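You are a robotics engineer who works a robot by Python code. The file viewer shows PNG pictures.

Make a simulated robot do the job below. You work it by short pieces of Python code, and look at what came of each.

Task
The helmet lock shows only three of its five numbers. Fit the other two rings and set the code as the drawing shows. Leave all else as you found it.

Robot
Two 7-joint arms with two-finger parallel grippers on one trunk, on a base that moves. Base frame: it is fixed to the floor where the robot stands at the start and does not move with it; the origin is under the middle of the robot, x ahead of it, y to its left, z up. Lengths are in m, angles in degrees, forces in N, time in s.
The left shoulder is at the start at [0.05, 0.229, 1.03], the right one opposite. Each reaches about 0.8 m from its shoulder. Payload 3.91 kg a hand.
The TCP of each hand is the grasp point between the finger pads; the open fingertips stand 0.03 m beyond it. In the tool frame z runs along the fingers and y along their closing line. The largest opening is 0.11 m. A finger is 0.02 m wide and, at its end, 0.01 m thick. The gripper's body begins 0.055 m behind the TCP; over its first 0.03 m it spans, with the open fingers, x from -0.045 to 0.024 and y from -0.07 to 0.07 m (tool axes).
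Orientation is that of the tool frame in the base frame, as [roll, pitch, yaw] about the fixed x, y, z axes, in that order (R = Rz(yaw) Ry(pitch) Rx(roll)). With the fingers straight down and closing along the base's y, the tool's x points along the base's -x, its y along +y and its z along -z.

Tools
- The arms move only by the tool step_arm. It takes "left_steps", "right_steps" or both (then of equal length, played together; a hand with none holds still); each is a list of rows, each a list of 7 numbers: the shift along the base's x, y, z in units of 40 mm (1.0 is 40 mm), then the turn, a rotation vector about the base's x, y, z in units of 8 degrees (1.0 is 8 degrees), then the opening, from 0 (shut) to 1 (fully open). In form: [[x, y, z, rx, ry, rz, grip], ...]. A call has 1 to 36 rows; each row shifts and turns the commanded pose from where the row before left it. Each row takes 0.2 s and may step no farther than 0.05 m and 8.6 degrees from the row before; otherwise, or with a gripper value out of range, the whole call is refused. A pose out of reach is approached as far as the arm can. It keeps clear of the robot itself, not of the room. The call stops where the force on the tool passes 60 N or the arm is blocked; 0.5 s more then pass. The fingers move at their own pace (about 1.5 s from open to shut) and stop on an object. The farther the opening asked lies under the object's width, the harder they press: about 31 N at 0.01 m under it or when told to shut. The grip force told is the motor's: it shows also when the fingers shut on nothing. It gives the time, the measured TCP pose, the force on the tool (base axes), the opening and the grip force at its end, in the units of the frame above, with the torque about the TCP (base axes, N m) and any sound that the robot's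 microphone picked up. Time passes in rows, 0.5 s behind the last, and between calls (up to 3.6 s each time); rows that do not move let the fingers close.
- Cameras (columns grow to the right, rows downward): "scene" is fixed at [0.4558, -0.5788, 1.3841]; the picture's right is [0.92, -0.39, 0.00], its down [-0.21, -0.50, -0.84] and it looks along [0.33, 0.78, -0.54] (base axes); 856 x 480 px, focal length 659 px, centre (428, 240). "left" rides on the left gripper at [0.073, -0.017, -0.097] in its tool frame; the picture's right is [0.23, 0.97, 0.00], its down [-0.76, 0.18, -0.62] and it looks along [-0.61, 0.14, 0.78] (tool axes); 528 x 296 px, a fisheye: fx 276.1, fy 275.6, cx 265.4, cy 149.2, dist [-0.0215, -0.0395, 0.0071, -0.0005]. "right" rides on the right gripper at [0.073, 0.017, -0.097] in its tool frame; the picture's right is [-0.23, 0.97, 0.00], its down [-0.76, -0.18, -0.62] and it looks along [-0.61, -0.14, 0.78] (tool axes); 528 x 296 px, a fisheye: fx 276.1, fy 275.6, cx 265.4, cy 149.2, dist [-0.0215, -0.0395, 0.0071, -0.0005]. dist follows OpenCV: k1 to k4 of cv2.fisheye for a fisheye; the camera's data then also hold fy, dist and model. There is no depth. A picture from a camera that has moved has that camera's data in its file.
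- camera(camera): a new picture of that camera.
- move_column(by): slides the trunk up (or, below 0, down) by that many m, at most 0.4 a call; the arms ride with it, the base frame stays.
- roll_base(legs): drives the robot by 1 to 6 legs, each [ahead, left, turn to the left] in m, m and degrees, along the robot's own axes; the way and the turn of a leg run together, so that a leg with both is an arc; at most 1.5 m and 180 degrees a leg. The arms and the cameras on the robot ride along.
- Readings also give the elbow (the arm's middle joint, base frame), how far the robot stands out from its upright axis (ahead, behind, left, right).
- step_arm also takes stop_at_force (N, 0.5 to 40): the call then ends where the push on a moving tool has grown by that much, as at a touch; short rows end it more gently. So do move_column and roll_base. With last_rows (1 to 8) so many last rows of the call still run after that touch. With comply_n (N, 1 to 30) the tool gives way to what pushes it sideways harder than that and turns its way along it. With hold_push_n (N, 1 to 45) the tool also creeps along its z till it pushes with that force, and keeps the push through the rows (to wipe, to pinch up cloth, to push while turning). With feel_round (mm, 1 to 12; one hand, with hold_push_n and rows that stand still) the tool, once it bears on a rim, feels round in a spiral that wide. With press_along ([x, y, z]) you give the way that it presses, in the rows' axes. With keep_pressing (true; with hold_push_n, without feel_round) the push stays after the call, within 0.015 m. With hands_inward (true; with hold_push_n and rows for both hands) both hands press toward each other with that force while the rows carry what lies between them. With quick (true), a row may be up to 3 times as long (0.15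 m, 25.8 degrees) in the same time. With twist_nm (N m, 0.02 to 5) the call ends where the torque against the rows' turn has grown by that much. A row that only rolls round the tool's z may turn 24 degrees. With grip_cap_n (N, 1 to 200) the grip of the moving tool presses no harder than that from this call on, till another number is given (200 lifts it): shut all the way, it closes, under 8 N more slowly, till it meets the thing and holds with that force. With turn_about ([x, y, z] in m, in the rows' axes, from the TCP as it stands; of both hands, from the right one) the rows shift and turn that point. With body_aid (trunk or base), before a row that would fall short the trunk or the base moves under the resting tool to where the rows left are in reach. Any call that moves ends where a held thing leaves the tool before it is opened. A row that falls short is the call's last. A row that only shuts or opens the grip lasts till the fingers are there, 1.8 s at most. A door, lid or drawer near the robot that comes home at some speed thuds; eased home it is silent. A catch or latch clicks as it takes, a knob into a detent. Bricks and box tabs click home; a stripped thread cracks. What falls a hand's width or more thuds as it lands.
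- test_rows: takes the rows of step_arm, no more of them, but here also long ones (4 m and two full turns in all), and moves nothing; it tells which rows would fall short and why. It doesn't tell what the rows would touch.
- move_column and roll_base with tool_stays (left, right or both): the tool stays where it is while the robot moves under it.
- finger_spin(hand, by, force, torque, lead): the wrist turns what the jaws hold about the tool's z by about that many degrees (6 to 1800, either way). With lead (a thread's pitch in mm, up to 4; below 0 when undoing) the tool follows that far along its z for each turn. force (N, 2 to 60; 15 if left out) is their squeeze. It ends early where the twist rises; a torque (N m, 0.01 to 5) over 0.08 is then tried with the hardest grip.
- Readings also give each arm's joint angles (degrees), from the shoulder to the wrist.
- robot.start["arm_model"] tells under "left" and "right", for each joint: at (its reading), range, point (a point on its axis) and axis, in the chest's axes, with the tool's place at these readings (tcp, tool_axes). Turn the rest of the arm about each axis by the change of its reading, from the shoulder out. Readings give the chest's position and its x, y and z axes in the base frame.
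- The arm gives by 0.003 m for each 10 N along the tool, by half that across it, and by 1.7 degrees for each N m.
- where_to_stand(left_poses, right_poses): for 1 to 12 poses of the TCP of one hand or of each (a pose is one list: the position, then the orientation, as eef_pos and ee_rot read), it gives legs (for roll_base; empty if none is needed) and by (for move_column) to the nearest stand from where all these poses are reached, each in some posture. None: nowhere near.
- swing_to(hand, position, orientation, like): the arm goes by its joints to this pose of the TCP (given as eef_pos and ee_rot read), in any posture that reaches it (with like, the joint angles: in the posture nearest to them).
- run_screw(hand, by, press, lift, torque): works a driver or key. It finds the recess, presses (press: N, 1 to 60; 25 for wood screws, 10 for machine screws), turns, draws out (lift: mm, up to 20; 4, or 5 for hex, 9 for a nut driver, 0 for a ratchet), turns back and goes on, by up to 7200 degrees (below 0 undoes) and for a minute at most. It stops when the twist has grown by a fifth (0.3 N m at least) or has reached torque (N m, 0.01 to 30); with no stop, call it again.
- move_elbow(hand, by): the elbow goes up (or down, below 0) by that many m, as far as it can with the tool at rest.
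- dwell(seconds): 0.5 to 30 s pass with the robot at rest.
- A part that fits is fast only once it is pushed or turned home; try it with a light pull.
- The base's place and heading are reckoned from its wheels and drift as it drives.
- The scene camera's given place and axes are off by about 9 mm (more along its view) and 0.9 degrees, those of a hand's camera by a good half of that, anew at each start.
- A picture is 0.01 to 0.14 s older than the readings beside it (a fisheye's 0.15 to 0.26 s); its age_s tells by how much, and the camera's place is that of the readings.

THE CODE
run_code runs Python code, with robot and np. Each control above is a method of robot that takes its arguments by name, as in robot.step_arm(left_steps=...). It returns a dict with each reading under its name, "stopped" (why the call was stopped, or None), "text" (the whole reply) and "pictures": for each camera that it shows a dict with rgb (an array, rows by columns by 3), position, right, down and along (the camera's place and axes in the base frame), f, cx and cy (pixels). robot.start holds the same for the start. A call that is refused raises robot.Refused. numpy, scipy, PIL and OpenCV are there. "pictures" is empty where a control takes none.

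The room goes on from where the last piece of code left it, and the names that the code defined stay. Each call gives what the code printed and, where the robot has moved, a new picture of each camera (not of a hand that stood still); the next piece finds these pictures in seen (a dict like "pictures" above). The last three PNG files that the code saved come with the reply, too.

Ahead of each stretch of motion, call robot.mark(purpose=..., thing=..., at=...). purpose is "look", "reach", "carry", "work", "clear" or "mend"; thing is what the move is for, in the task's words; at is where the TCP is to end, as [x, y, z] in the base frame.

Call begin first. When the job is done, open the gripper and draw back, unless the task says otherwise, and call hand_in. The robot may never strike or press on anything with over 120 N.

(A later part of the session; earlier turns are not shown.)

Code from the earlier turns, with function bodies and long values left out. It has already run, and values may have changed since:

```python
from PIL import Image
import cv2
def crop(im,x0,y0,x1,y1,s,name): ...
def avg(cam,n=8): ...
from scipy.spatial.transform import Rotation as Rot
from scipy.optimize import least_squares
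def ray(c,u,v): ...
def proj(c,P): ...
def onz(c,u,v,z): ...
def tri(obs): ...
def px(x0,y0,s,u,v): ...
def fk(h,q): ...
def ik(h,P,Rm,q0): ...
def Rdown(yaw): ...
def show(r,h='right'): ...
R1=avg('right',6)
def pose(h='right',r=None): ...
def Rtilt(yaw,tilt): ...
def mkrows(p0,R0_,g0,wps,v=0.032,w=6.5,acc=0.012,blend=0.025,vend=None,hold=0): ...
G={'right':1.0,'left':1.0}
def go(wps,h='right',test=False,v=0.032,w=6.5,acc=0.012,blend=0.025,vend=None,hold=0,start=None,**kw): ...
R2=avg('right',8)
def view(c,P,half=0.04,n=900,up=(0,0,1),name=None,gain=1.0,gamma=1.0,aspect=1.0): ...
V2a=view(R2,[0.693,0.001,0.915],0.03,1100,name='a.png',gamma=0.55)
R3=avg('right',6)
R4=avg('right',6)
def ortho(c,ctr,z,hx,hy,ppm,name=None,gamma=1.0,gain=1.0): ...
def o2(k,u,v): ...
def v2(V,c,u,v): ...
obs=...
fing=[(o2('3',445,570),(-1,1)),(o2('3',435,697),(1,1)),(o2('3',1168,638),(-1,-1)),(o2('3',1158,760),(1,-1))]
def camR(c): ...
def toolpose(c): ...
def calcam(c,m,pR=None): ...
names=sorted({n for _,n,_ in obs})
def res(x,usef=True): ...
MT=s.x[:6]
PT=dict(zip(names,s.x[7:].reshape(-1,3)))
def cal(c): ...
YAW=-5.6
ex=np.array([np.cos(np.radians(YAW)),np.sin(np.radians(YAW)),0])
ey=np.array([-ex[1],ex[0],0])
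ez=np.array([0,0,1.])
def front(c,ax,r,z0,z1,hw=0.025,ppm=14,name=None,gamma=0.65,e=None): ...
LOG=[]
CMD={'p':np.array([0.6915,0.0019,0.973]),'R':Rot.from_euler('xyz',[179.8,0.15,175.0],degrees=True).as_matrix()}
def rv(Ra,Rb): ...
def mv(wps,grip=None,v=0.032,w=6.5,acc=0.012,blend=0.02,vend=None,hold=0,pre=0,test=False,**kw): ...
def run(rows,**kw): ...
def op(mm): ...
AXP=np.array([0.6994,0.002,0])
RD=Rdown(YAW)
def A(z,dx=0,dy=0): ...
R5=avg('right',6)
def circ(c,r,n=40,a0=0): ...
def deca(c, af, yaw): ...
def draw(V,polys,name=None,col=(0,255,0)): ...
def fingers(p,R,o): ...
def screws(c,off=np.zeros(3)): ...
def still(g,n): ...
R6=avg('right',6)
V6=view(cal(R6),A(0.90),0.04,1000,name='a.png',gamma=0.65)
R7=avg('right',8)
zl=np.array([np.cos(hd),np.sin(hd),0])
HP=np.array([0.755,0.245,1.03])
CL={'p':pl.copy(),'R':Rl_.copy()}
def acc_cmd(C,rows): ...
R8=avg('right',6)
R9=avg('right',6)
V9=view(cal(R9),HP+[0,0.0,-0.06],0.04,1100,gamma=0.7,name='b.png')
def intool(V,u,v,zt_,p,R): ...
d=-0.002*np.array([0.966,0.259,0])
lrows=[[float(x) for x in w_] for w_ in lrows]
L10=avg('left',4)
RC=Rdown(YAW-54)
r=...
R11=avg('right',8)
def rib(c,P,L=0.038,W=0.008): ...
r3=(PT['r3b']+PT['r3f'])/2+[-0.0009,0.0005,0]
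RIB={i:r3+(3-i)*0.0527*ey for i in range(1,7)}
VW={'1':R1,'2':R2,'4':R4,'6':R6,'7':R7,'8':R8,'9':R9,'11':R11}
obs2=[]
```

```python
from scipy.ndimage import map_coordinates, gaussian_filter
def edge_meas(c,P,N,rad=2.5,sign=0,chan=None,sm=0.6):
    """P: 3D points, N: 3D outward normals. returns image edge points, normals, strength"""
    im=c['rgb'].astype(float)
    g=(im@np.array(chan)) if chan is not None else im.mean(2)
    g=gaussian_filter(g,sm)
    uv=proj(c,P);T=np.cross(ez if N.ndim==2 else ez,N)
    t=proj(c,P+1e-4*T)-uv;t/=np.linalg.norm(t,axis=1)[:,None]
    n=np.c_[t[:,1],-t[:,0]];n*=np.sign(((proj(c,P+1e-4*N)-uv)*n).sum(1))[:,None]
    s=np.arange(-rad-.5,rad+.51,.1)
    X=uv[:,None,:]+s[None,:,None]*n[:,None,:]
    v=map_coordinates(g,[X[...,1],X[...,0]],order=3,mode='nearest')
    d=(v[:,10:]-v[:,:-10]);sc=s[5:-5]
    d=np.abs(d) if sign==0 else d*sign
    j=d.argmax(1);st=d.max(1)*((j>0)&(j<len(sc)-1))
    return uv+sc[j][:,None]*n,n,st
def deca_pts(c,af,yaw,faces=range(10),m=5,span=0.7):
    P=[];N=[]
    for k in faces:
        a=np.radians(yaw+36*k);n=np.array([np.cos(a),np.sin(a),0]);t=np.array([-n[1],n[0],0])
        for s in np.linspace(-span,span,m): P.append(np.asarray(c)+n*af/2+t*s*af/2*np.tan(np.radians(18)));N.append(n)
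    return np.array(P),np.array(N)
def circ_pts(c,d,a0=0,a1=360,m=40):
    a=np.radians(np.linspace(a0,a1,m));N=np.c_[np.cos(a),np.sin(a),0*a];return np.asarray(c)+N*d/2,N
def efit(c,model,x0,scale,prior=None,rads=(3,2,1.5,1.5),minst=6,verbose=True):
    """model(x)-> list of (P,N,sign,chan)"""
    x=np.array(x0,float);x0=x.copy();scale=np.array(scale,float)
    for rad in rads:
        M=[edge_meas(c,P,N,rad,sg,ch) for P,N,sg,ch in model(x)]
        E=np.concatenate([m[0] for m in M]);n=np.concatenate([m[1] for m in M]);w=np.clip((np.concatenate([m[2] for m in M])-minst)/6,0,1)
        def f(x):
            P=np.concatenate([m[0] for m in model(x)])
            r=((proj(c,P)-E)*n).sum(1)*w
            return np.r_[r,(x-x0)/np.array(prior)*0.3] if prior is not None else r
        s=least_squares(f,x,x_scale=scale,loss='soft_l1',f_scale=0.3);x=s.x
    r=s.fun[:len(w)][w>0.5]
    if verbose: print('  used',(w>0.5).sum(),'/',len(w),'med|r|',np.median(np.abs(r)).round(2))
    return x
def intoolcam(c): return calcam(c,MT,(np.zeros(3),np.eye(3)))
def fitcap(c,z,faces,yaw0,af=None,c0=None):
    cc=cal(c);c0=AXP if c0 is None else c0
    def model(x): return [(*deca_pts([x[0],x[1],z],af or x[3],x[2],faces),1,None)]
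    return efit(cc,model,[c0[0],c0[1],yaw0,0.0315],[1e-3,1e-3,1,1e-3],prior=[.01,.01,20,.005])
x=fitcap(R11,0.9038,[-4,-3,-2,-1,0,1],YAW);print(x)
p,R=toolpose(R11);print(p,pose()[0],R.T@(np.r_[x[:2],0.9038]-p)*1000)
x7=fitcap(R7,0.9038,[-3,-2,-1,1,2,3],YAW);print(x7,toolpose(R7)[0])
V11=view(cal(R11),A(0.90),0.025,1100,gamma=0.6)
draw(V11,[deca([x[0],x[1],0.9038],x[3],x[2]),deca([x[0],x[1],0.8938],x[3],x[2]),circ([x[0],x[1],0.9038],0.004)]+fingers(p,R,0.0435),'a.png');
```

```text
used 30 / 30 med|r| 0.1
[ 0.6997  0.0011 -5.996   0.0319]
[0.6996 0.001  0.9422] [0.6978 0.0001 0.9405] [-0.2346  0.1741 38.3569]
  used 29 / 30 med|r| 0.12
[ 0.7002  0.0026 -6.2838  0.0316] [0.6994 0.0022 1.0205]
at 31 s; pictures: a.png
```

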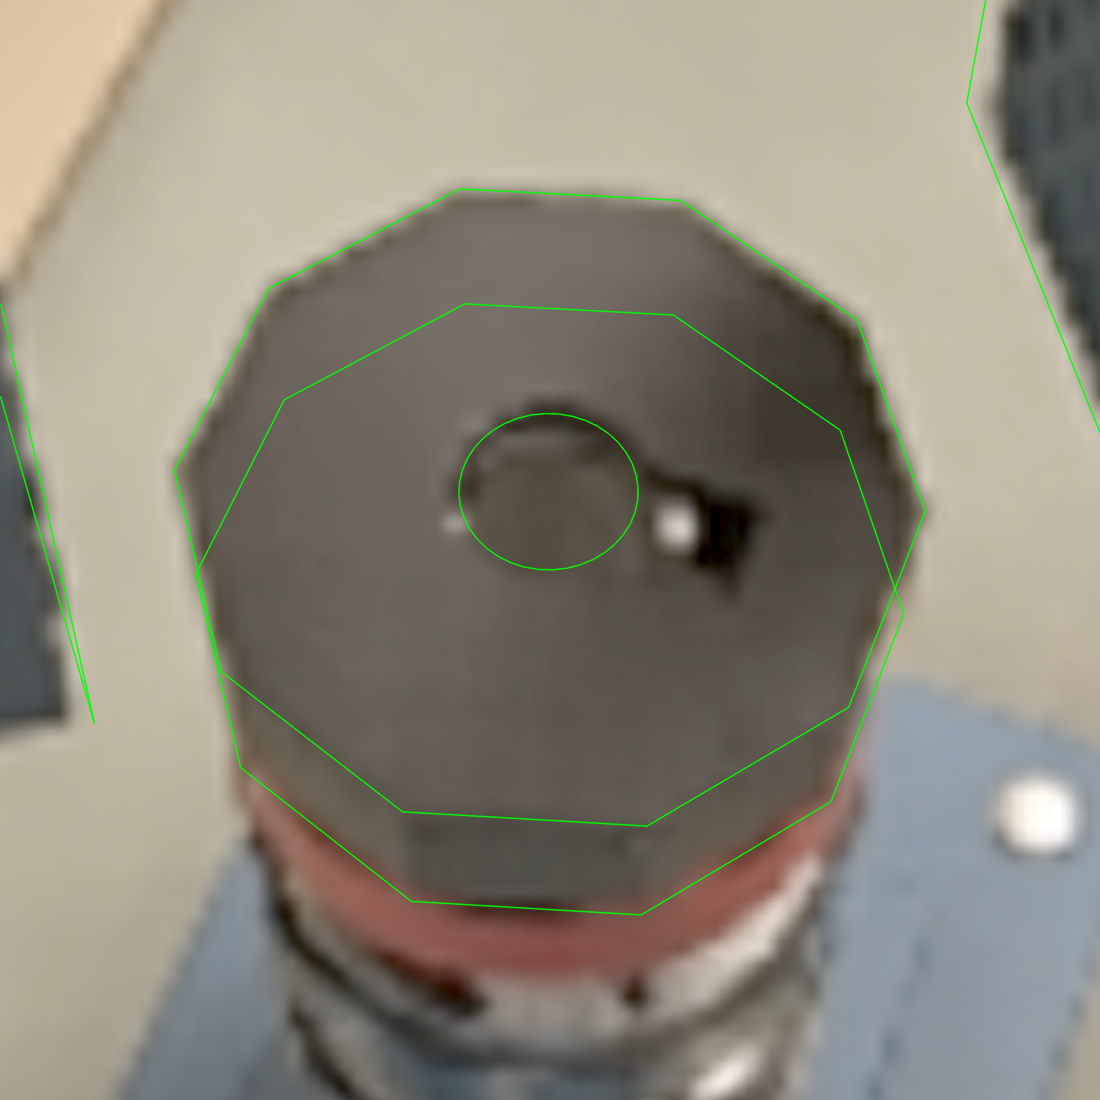

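```python
V5=view(cal(R5),A(0.90),0.04,1000)
fing2=[(uv,sx,sy,0.110) for uv,(sx,sy) in fing]+[(v2(V11,cal(R11),66,722),1,1,0.0435),(v2(V11,cal(R11),995,105),-1,-1,0.0435),
  (v2(V9,cal(R9),443,495),1,1,0.0166),(v2(V9,cal(R9),748,428),1,-1,0.0166),(v2(V5,cal(R5),730,513),1,-1,0.0298),(v2(V5,cal(R5),664,313),-1,-1,0.0298),(v2(V5,cal(R5),324,608),1,1,0.0298)]
ob=[(k,n,uv,0.3) for k,n,uv in obs]+[(k,n,uv,0.2) for k,n,uv in obs2 if k in('4','6','7','11') and not n.startswith('rib')]
for k,xx,c in (('11',x,R11),('7',x7,R7)):
    for j,P in enumerate(deca([xx[0],xx[1],0.9038],xx[3],xx[2])[:10]):
        if j in ((6,7,8,9,0,1,5) if k=='11' else (7,8,9,0,1,2,6,3)): ob.append((k,'cap%d'%j,proj(cal(c),P),0.25))
for n,(u,v) in dict(pt=(500,297),pa=(530,530),ca=(549,677),ba=(530,937)).items(): ob.append(('6',n,v2(V6,cal(R6),u,v),0.4))
# cap corners in the front view
VF=dict(cap2=(255,722),cap7=(853,708))
for n,(u,v) in VF.items(): ob.append(('2',n,v2(V2a,R2,u,v),0.6))
CAMS={'1':R1,'2':R2,'3':R3,'4':R4,'6':R6,'7':R7,'11':R11};KS=list(CAMS)
PRI={k:toolpose(c) for k,c in CAMS.items()};SG={k:(0.0007,0.002) for k in KS};SG['2']=(0.001,0.004);SG['3']=(0.001,0.003)
for k,pR in (('6',(A(0.9385),RD)),('7',(A(1.0205),RD)),('11',(A(0.942),RC))):
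    PRI[k]=((pR[0]*2+PRI[k][0])/3,pR[1]);SG[k]=(0.0004,0.0015)
nm=[n for n in names]
def unpack(x):
    m=x[:6];f=x[6:9];off=x[9:12];cap=x[12:17];dv=x[17:17+6*len(KS)].reshape(-1,6);P=dict(zip(nm,x[17+6*len(KS):].reshape(-1,3)))
    for j,Q in enumerate(deca(cap[:3],cap[3],np.degrees(cap[4]))[:10]): P['cap%d'%j]=Q
    return m,f,off,cap,dv,P
def res(x):
    m,f,off,cap,dv,P=unpack(x);cs={}
    for i,k in enumerate(KS):
        p,R=PRI[k];p=p+dv[i,:3];R=Rot.from_rotvec(dv[i,3:]).as_matrix()@R
        if k in('1','2','3'):
            Rz=Rot.from_euler('z',off[2]).as_matrix();p=Rz@(p-AXP)+AXP+[off[0],off[1],0];R=Rz@R
        cs[k]=calcam(CAMS[k],m,(p,R))
    out=[(proj(cs[k],P[n])-uv)/sg for k,n,uv,sg in ob]
    c0=calcam(R3,m,(np.zeros(3),np.eye(3)))
    out+=[(proj(c0,[sx*f[0],sy*(o/2+f[1]),f[2]])-uv)/0.5 for uv,sx,sy,o in fing2]
    pr=[np.r_[dv[i,:3]/SG[k][0],dv[i,3:]/SG[k][1]] for i,k in enumerate(KS)]
    return np.r_[np.concatenate(out),np.concatenate(pr),m[:3]/0.005,m[3:]/0.008,(f-[0.01,0.001,0.03])/[.001,.002,.0007],off/[.003,.003,.004],(P['bl']+P['br']+P['fl']+P['fr'])[:2]/4/.0003-cap[:2]/.0003]
x0=np.r_[MT,0.0096,0.001,0.03,0,0,0,AXP[:2],0.9038,0.0317,np.radians(YAW),np.zeros(6*len(KS)),np.concatenate([PT[n] for n in nm])]
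s=least_squares(res,x0,x_scale=0.001,loss='soft_l1',f_scale=1.5)
m,f,off,cap,dv,P=unpack(s.x);sd=np.sqrt(np.diag(np.linalg.inv(s.jac.T@s.jac)))
print('mount',m[:3]*1000,np.degrees(m[3:]),'fing',f*1000,'off',off*1000,'cap',cap[:4],np.degrees(cap[4]),'rms',np.sqrt(np.mean(s.fun**2)));print(sd[:17]*1000)
for i,k in enumerate(KS): print(k,(dv[i,:3]*1000).round(2),np.degrees(dv[i,3:]).round(2))
for n in nm: print(n,P[n])
print(s.fun[2*len(ob):2*len(ob)+2*len(fing2)].reshape(-1,2).T.round(1)*.5)
print([(k,n,s.fun[2*i:2*i+2].round(1)) for i,(k,n,_,_) in enumerate(ob) if np.abs(s.fun[2*i:2*i+2]).max()>2])
```

```text
mount [-2.4762  2.0388  6.7507] [ 0.1398 -0.6562  0.1587] fing [ 9.664   1.1687 30.0481] off [0.2351 0.4674 1.3884] cap [0.6995 0.0022 0.9043 0.032 ] -5.926575852192817 rms 0.5097305941032911
[0.4452 0.3617 0.8343 2.0223 2.4521 2.3916 0.1151 0.1603 0.6616 0.7489 0.6568 2.7408 0.3662 0.3317 0.9383 0.1822 3.8552]
1 [ 0.13 -0.24  0.14] [-0.01  0.    0.03]
2 [ 0.34 -0.07  0.38] [0.05 0.1  0.13]
3 [-0.6   0.65 -0.01] [-0.11 -0.14 -0.13]
4 [ 0.65 -0.09 -0.1 ] [ 0.   -0.05 -0.01]
6 [0.03 0.12 0.17] [ 0.02  0.01 -0.  ]
7 [-0.18 -0.05  0.14] [ 0.03 -0.02 -0.01]
11 [-0.05 -0.05 -0.46] [-0.    0.06  0.  ]
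ba [0.6835 0.0036 0.8306]
bl [0.7274 0.0395 0.8034]
br [ 0.7195 -0.0401  0.804 ]
ca [0.6834 0.0038 0.9013]
fl [0.6795 0.0442 0.8029]
fr [ 0.6719 -0.0354  0.8042]
k1 [ 0.8884 -0.1528  0.8151]
k2 [ 0.8795 -0.2002  0.8197]
k3 [ 0.8467 -0.1966  0.8207]
k4 [ 0.852  -0.147   0.8198]
ml [0.7957 0.1813 0.8036]
mr [ 0.7598 -0.1917  0.8045]
pa [0.6906 0.0031 0.9115]
pt [0.6993 0.0023 0.9288]
r3b [0.8322 0.0495 0.8103]
r3f [0.7937 0.0528 0.8104]
r4b [ 0.8262 -0.0032  0.8116]
r5b [ 0.8206 -0.0558  0.812 ]
r5f [ 0.784  -0.0526  0.8101]
r6b [ 0.8121 -0.1082  0.8107]
r6f [ 0.7838 -0.1061  0.8089]
[[-0.1   0.25  0.1  -0.2  -0.5   0.3  -0.15 -0.2  -0.65  0.55  0.75]
 [-0.4   0.15  0.25 -0.    0.65 -0.35 -0.25 -0.35 -0.1   0.15  0.2 ]]
[('2', 'r6f', array([ 2.1, -0. ])), ('1', 'pt', array([1.3, 2. ]))]
at 31 s; pictures: none, as the robot has not moved
```

```python
MT=m.copy();PT.update(P);AXP=np.array([0.6995,0.0022,0]);YAW=-5.9
ex=np.array([np.cos(np.radians(YAW)),np.sin(np.radians(YAW)),0]);ey=np.array([-ex[1],ex[0],0]);RD=Rdown(YAW)
def run(rows,**kw):
    r=robot.step_arm(right_steps=[[float(a) for a in w_] for w_ in rows],**kw);G['right']=rows[-1][6];show(r)
    acc_cmd(CMD,rows);p,R=pose()
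    print('   cmd',CMD['p'],'yaw',round(yawof(CMD['R'])-YAW,2),'read-cmd mm',((p-CMD['p'])*1000).round(1),rv(R,CMD['R']).round(2))
    LOG.append((CMD['p'].copy(),CMD['R'].copy(),p,R,r['stopped']));return r
def yawof(R): return np.degrees(np.arctan2(-R[1,0],-R[0,0]))
def snap(n=6):
    c=avg('right',n);c['cmd']=(CMD['p'].copy(),CMD['R'].copy());return c
def cc_(c): return calcam(c,MT,c['cmd'])
RC=Rdown(YAW-54)
robot.mark(purpose='reach',thing='end cap',at=list(A(0.9265)))
rows=mkrows(CMD['p'],CMD['R'],op(40),[(A(0.9265),RC,None)],v=0.006,acc=0.004)+still(op(40),1)+still(0.0,5)
r=run(rows,grip_cap_n=30)
R12=snap();L12=avg('left',6)
view(cc_(R12),A(0.90),0.03,1000,name='a.png',gamma=0.6);crop(L12['rgb'],300,40,380,160,9,'b.png')
```

```text
t 33.1 stop: None | pos [0.6985, 0.0015, 0.925] rot [-180.0, -0.2, 120.0] F [-0.4, 1.3, -0.5] M [0.0, 0.02, 0.03] open 0.0315 gf 31.3
    right joints allow a turn about the tool's z of: [240.0, -130.0]
   cmd [0.6995 0.0022 0.9265] yaw -54.0 read-cmd mm [-1.  -0.7 -1.5] [ 0.17  0.1  -0.1 ]
at 33 s; pictures: scene, right, a.png, b.png
```

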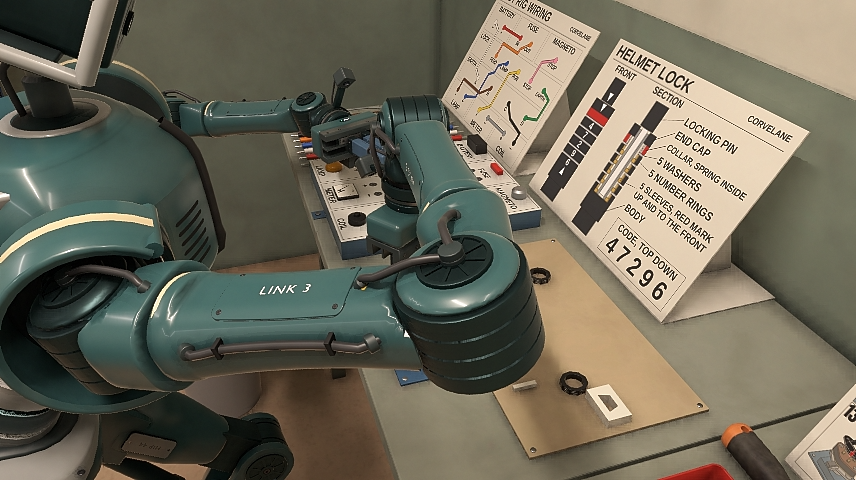

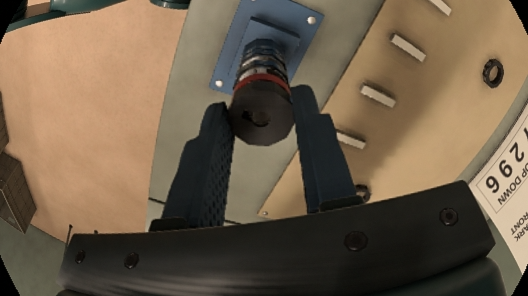

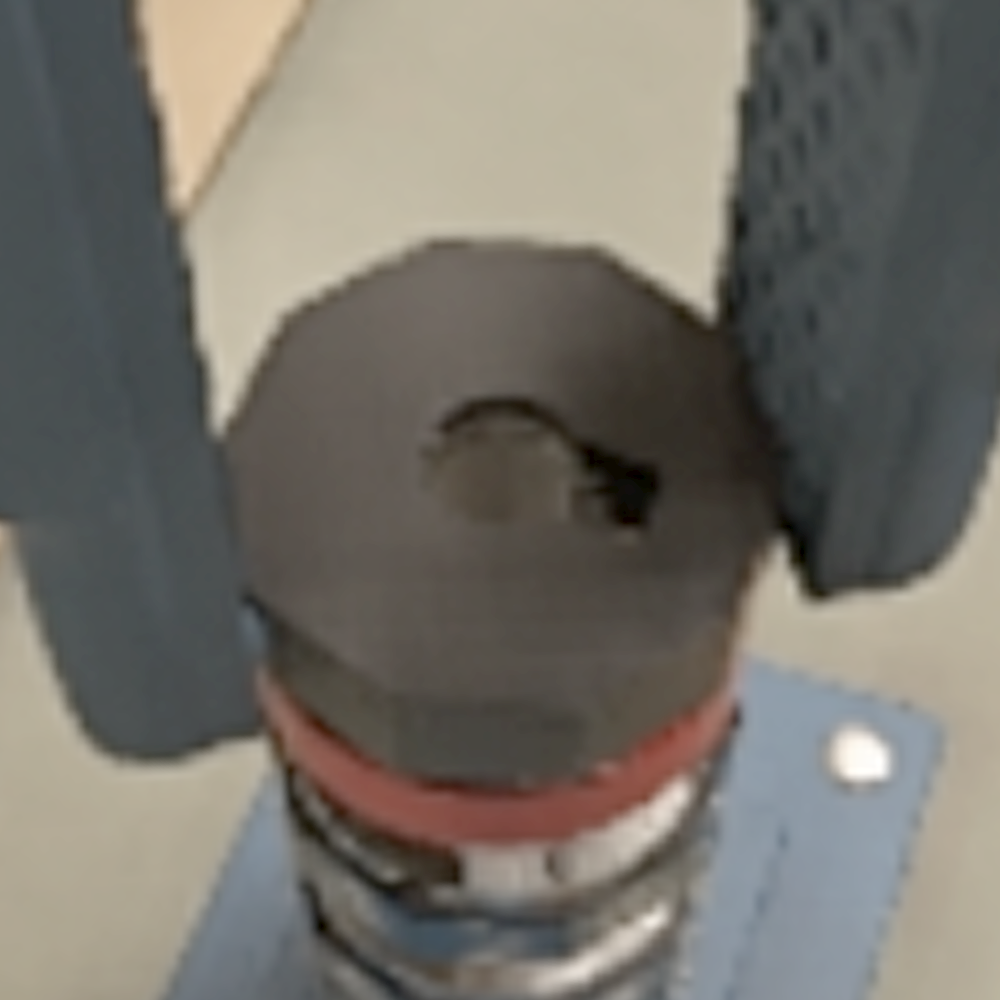

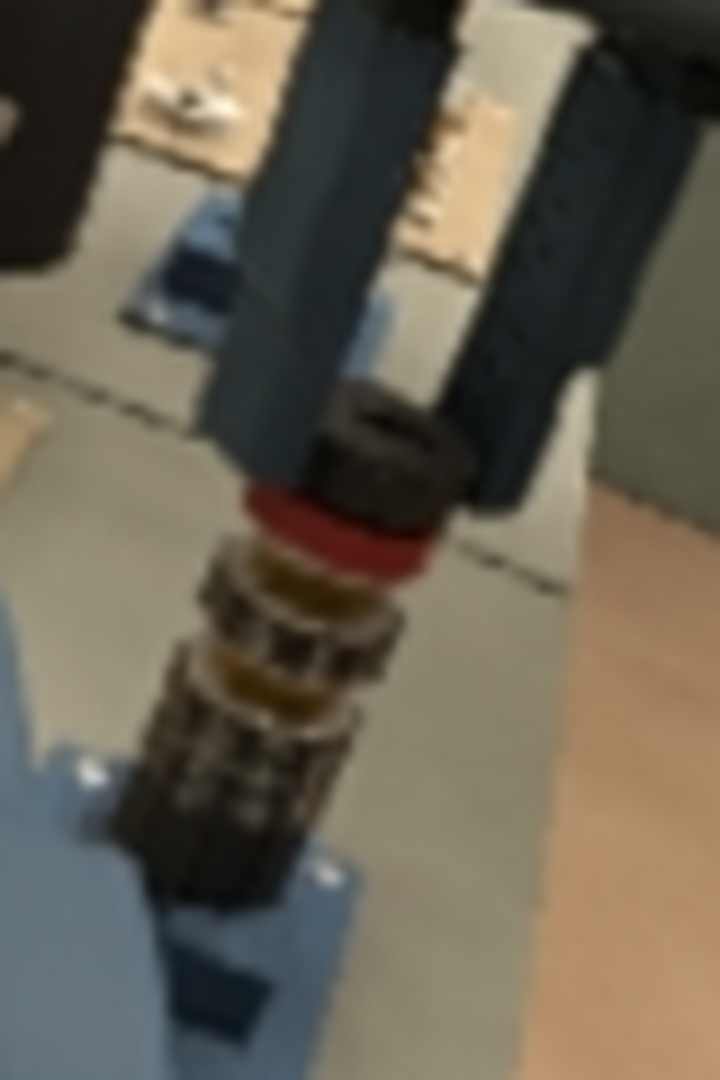

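```python
robot.mark(purpose='work',thing='end cap',at=list(A(0.9265)))
def turnrows(angs,g=0.0,dz=0): return [[0,0,dz/0.04,0,0,a/8,g] for a in angs]
r=run(turnrows([1.5,2,2.5,3,3,3,3,2])+still(0.0,2),twist_nm=0.2)
R13=snap()
view(cc_(R13),A(0.90),0.03,1000,name='a.png',gamma=0.6)
```

```text
t 34.2 stop: stopped in row 4 (right hand): the torque grew by the amount asked; the commanded pose is now the measured one | pos [0.6988, 0.0017, 0.925] rot [180.0, 0.0, 122.8] F [0.1, -0.6, -0.4] M [-0.04, 0.0, -0.01] open 0.0315 gf 31.1
    right joints allow a turn about the tool's z of: [240.0, -130.0]
    stopped in row 4 (right hand): the torque grew by the amount asked; the commanded pose is now the measured one
   cmd [0.6995 0.0022 0.9265] yaw -34.0 read-cmd mm [-0.7 -0.5 -1.5] [ -0.    0.  -17.3]
at 34 s; pictures: scene, a.png
```

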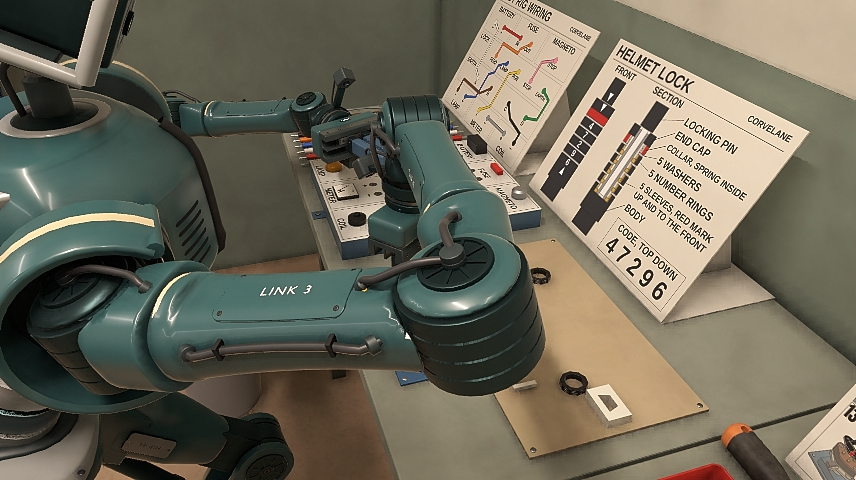

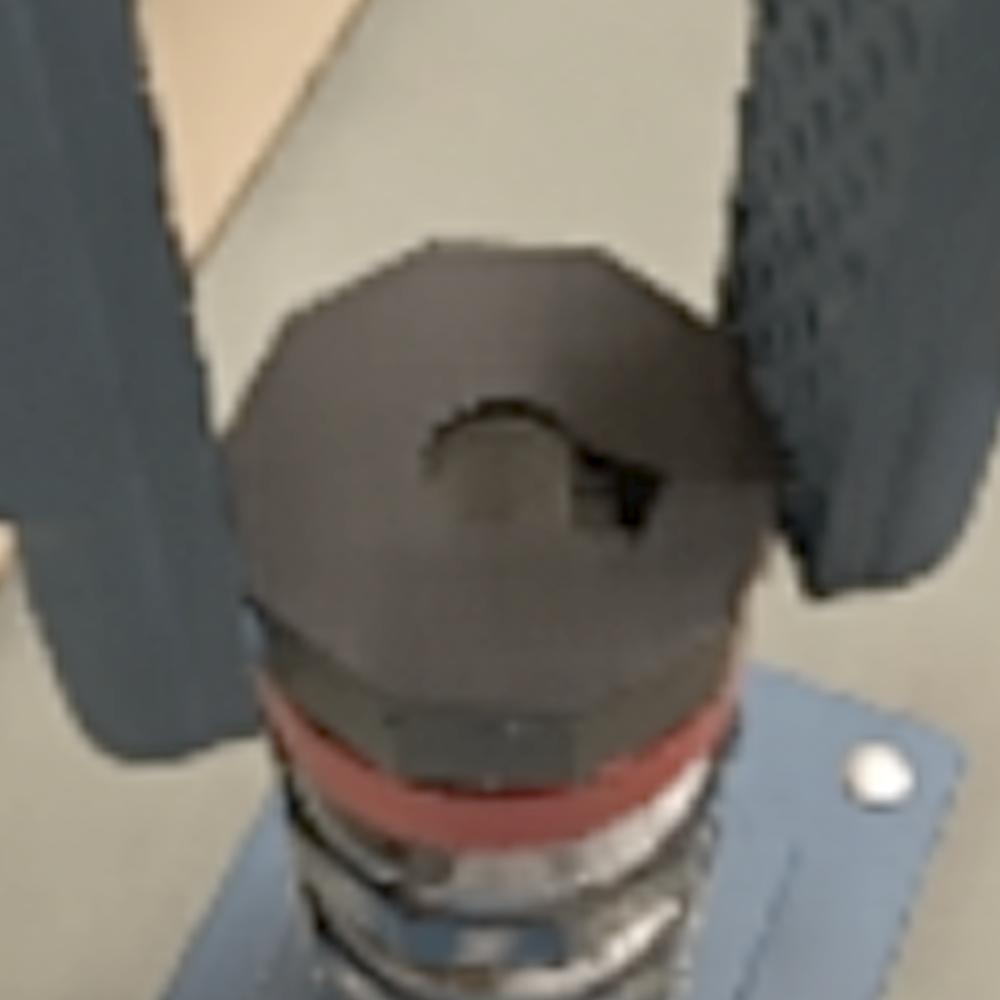

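```python
CMD['R']=Rdown(YAW-51.3);R13['cmd']=(CMD['p'].copy(),CMD['R'].copy())
r=run([[0,0,-0.001/0.04,0,0,-0.3/8,0.0]]*4+still(0.0,3))
R14=snap();L14=avg('left',6)
view(cc_(R14),A(0.90),0.03,1000,name='a.png',gamma=0.6);crop(L14['rgb'],300,40,380,160,9,'b.png')
for c in (R12,R13,R14):
    sc=screws(cc_(c));print({k:((v-PT[k])[:2]*1000).round(1).tolist() for k,v in sc.items()},toolpose(c)[0])
```

```text
t 35.7 stop: None | pos [0.6986, 0.002, 0.925] rot [179.9, 0.0, 121.9] F [-0.9, -1.6, 9.5] M [-0.06, 0.08, 0.03] open 0.0315 gf 31.1
    right joints allow a turn about the tool's z of: [240.0, -130.0]
   cmd [0.6995 0.0022 0.9225] yaw -52.5 read-cmd mm [-0.9 -0.2  2.5] [ 0.05 -0.09  0.3 ]
{'bl': [0.3, 0.4], 'fr': [0.3, -0.1]} [0.6993 0.002  0.9261]
{'bl': [0.2, 0.1], 'fr': [-0.2, -0.3]} [0.7004 0.0015 0.9264]
{'bl': [-0.9, 0.5], 'fr': [-0.3, 1.8]} [0.6998 0.0015 0.9265]
at 36 s; pictures: scene, left, a.png, b.png
```

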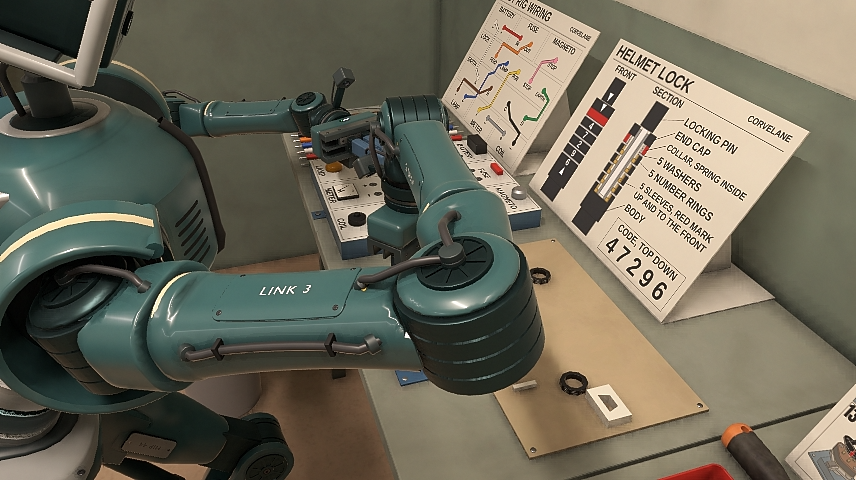

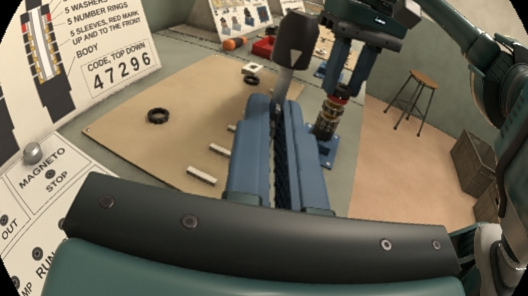

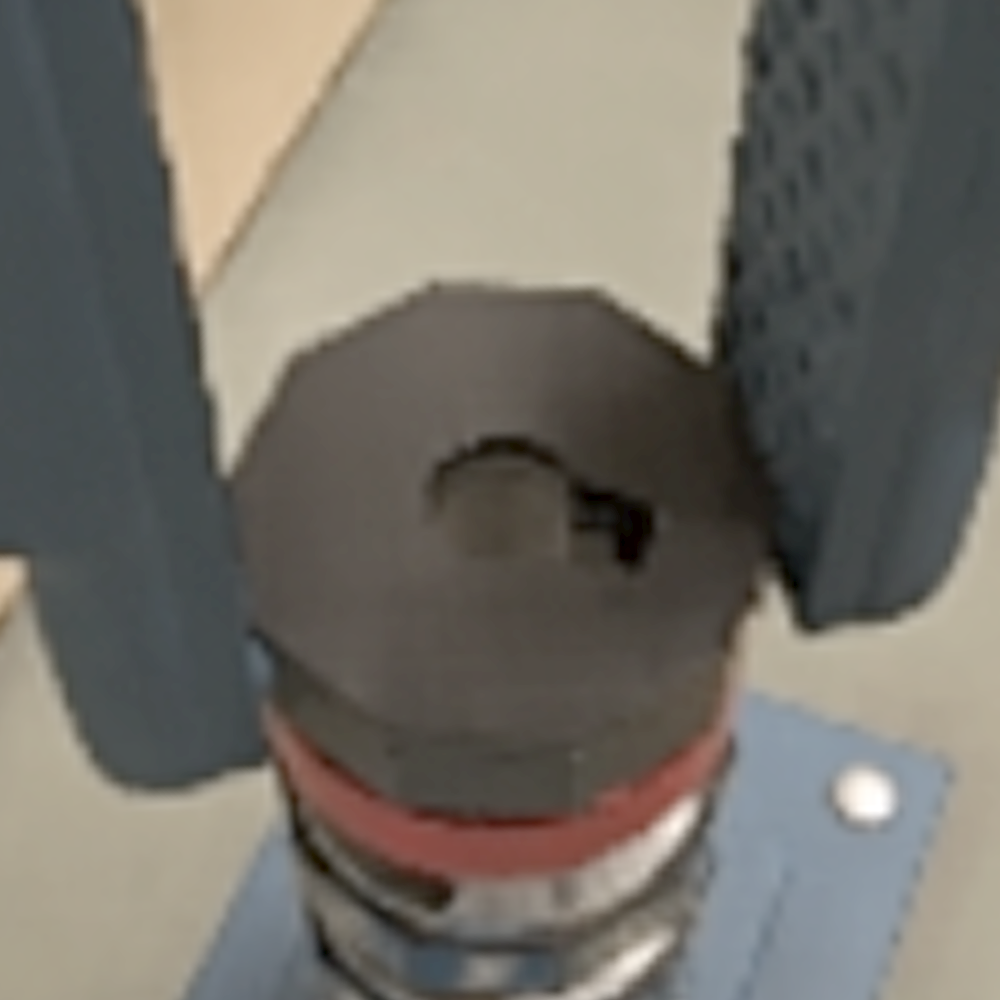

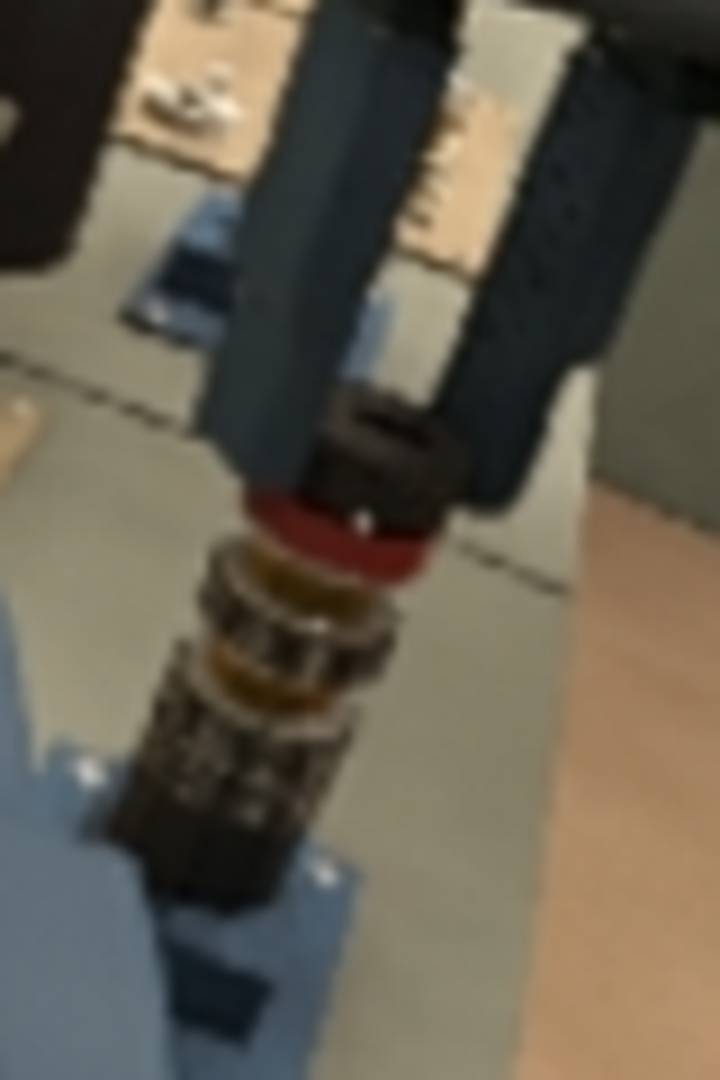

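```python
def fitcap2(cc,z,faces,yaw0,c0=None,af=0.032):
    c0=AXP if c0 is None else c0
    def model(x): return [(*deca_pts([x[0],x[1],z],af,x[2],faces),1,None)]
    return efit(cc,model,[c0[0],c0[1],yaw0],[1e-3,1e-3,1],prior=[.01,.01,20])
R14['cmd']=(A(0.9263),Rdown(YAW-52.2));R11['cmd']=(A(0.942),Rdown(-5.6-54))
ims=[]
for c in (R11,R12,R13,R14):
    x=fitcap2(cc_(c),0.9043,[-3,-2,-1,0],YAW);print(x,x[2]-YAW,'hand',yawof(toolpose(c)[1])-YAW)
    ims.append(ortho(cc_(c),AXP,0.9043,0.02,0.02,16,gamma=0.5)['rgb'])
Image.fromarray(np.vstack([np.hstack(ims[:2]),np.hstack(ims[2:])])).save('a.png')
ims=[view(cc_(c),A(0.86),0.024,700,gamma=0.6)['rgb'] for c in (R12,R13)]
Image.fromarray(np.hstack(ims)).save('b.png')
```

```text
used 20 / 20 med|r| 0.1
[ 0.6997  0.0024 -5.7587] 0.14131822553876638 hand -53.50493647284691
  used 20 / 20 med|r| 0.1
[ 0.6996  0.0019 -6.809 ] -0.909014798498684 hand -54.106282314635614
  used 20 / 20 med|r| 0.1
[ 0.6995  0.0021 -4.2558] 1.6441844052124601 hand -51.253620335108856
  used 20 / 20 med|r| 0.1
[ 0.6995  0.0022 -4.8859] 1.014059612680362 hand -52.10309072576338
at 36 s; pictures: a.png, b.png
```

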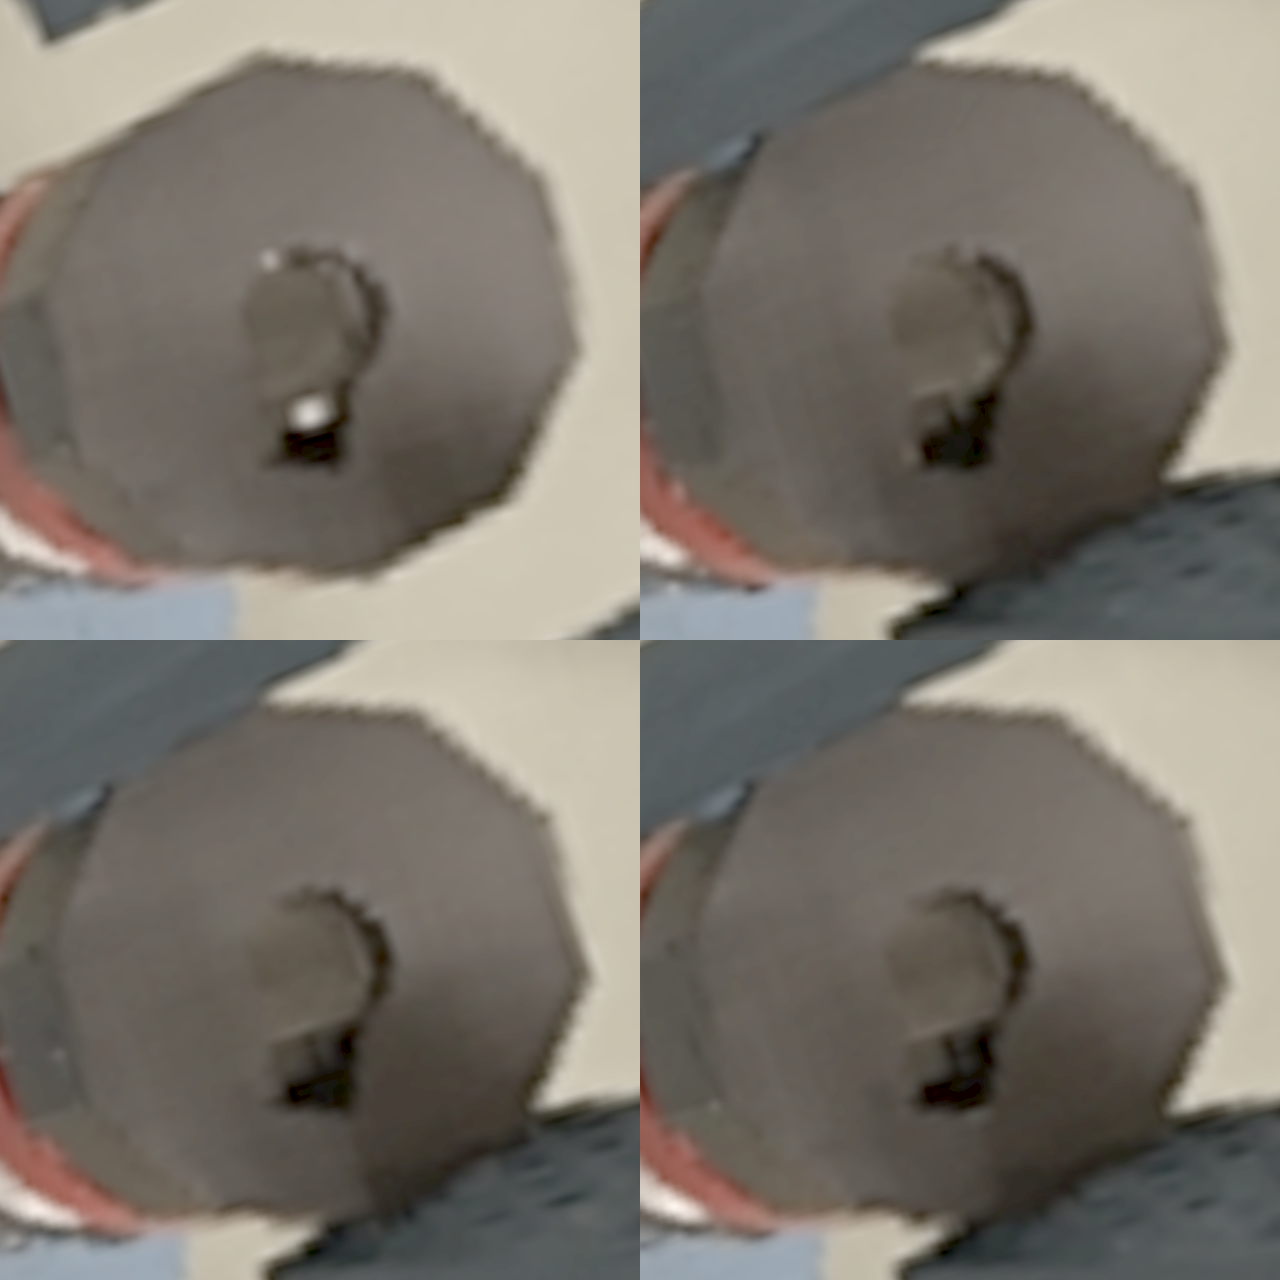

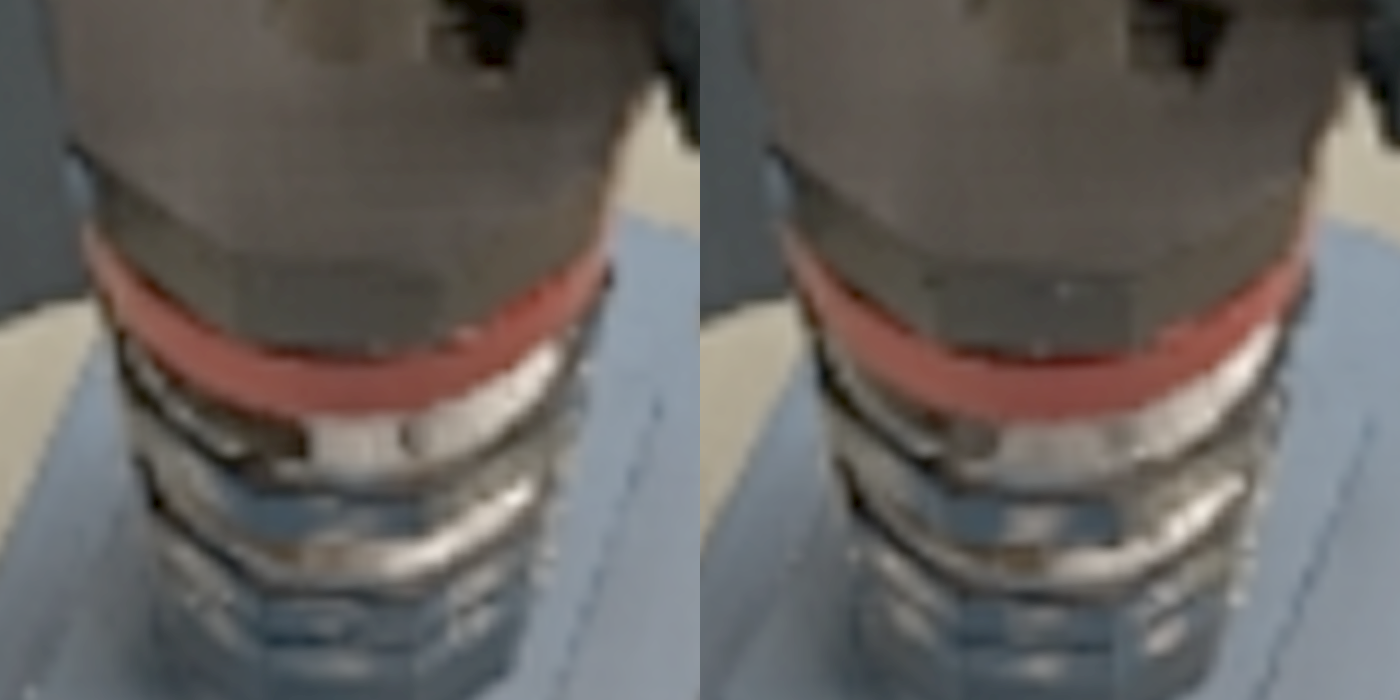

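```python
r=run([[0,0,-0.001/0.04,0,0,0,0.0]]*3+still(0.0,3))
R15=snap();L15=avg('left',6)
def regz(ca,cb,box=(190,0,330,70)):
    x0,y0,x1,y1=box
    a=cv2.cvtColor(ca['rgb'],cv2.COLOR_RGB2GRAY).astype(np.float32);b=cv2.cvtColor(cb['rgb'],cv2.COLOR_RGB2GRAY).astype(np.float32)
    mask=np.zeros(a.shape,np.uint8);mask[y0:y1,x0:x1]=1
    W=np.eye(2,3,dtype=np.float32);_,W=cv2.findTransformECC(a,b,W,cv2.MOTION_TRANSLATION,(3,100,1e-6),mask,3);return W[:,2]
print('bg shift',regz(R14,R15,(350,20,440,150)),'plate',regz(R14,R15,(205,5,325,60)),'cap',regz(R14,R15,(235,95,290,150)),toolpose(R15)[0])
crop(L15['rgb'],300,40,380,160,9,'b.png')
```

```text
t 37.0 stop: None | pos [0.6988, 0.0012, 0.9251] rot [179.9, 0.1, 121.9] F [-2.2, -1.6, 15.9] M [-0.11, 0.13, 0.04] open 0.0315 gf 31.7
    right joints allow a turn about the tool's z of: [240.0, -130.0]
   cmd [0.6995 0.0022 0.9195] yaw -52.5 read-cmd mm [-0.7 -1.   5.6] [-0.03 -0.14  0.3 ]
bg shift [-0.0857 -0.2029] plate [-0.0721  0.0636] cap [-0.0119  0.0149] [0.6996 0.0016 0.9265]
at 37 s; pictures: scene, left, b.png
```

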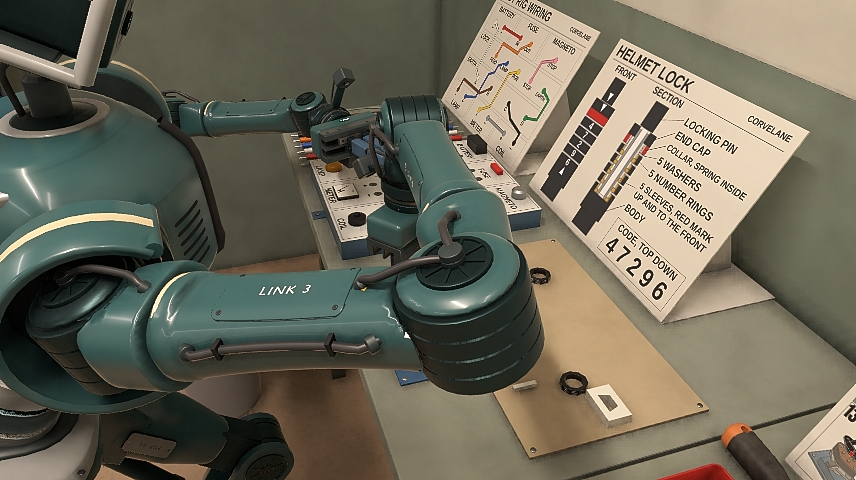

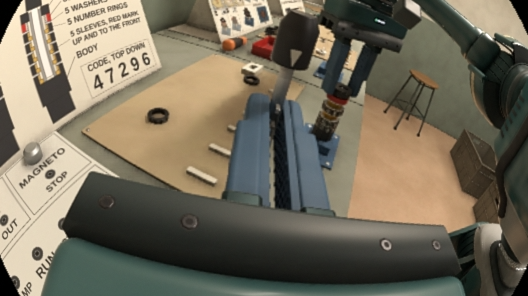

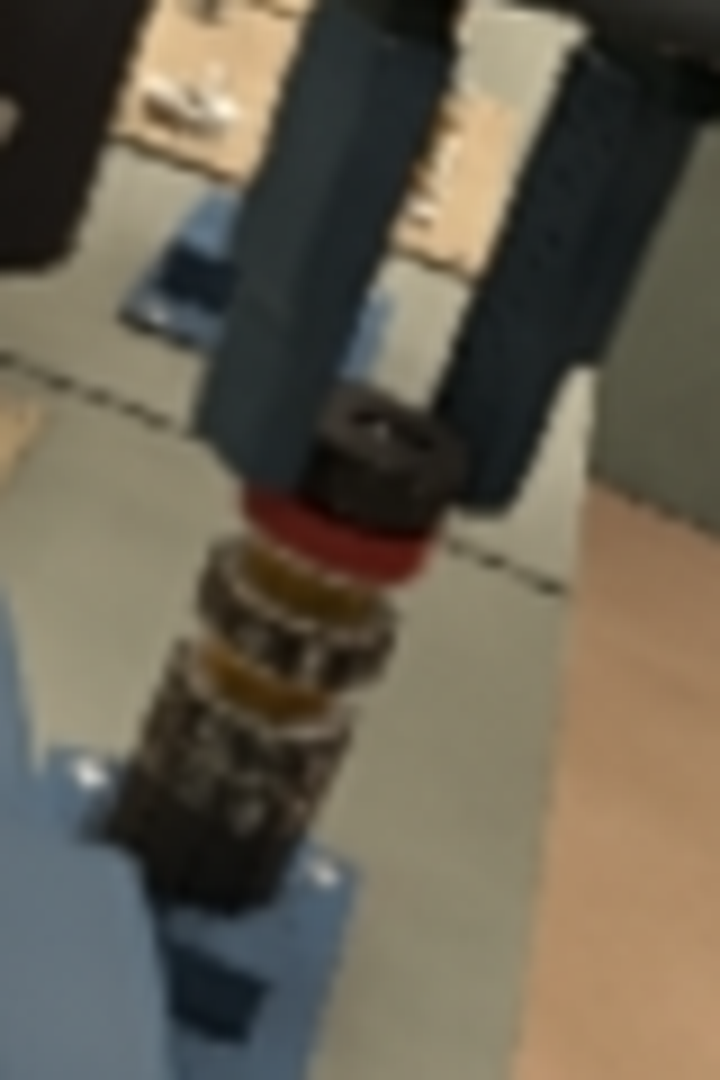

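```python
def unwrap(cc,ax,af,z0,z1,a0,a1,ppm=14,ppd=4,gamma=0.6,poly=None):
    """side of a cylinder/decagon unrolled; a = azimuth from front, positive to the right as seen from outside"""
    a=np.arange(a0,a1,1/ppd);Z=z1-(np.arange(int((z1-z0)*1000*ppm))+.5)/ppm/1000
    AA,ZZ=np.meshgrid(a,Z);r=af/2/(1 if poly is None else np.cos(np.radians((AA-poly+18)%36-18)))
    t=np.radians(YAW+180+AA);Q=np.stack([ax[0]+r*np.cos(t),ax[1]+r*np.sin(t),ZZ],-1)
    uv=proj(cc,Q).astype(np.float32);im=cv2.remap(cc['rgb'],uv[...,0],uv[...,1],cv2.INTER_CUBIC)
    im=np.ascontiguousarray((255*(im/255.)**gamma).astype(np.uint8))
    return im
R15['cmd']=R14['cmd']
ims=[]
for c in (R11,R12,R13,R15):
    im=unwrap(cc_(c),AXP,0.032,0.82,0.905,-125,-15,ppm=7,ppd=6,poly=0)
    for a in (-90,-54,-18,-126): u=int((a+125)*6);cv2.line(im,(u,0),(u,12),(0,255,0),1);cv2.line(im,(u,im.shape[0]-12),(u,im.shape[0]),(0,255,0),1)
    ims.append(im)
Image.fromarray(np.vstack([np.hstack(ims[:2]),np.hstack(ims[2:])])).save('a.png')
```

```text
at 37 s; pictures: a.png
```

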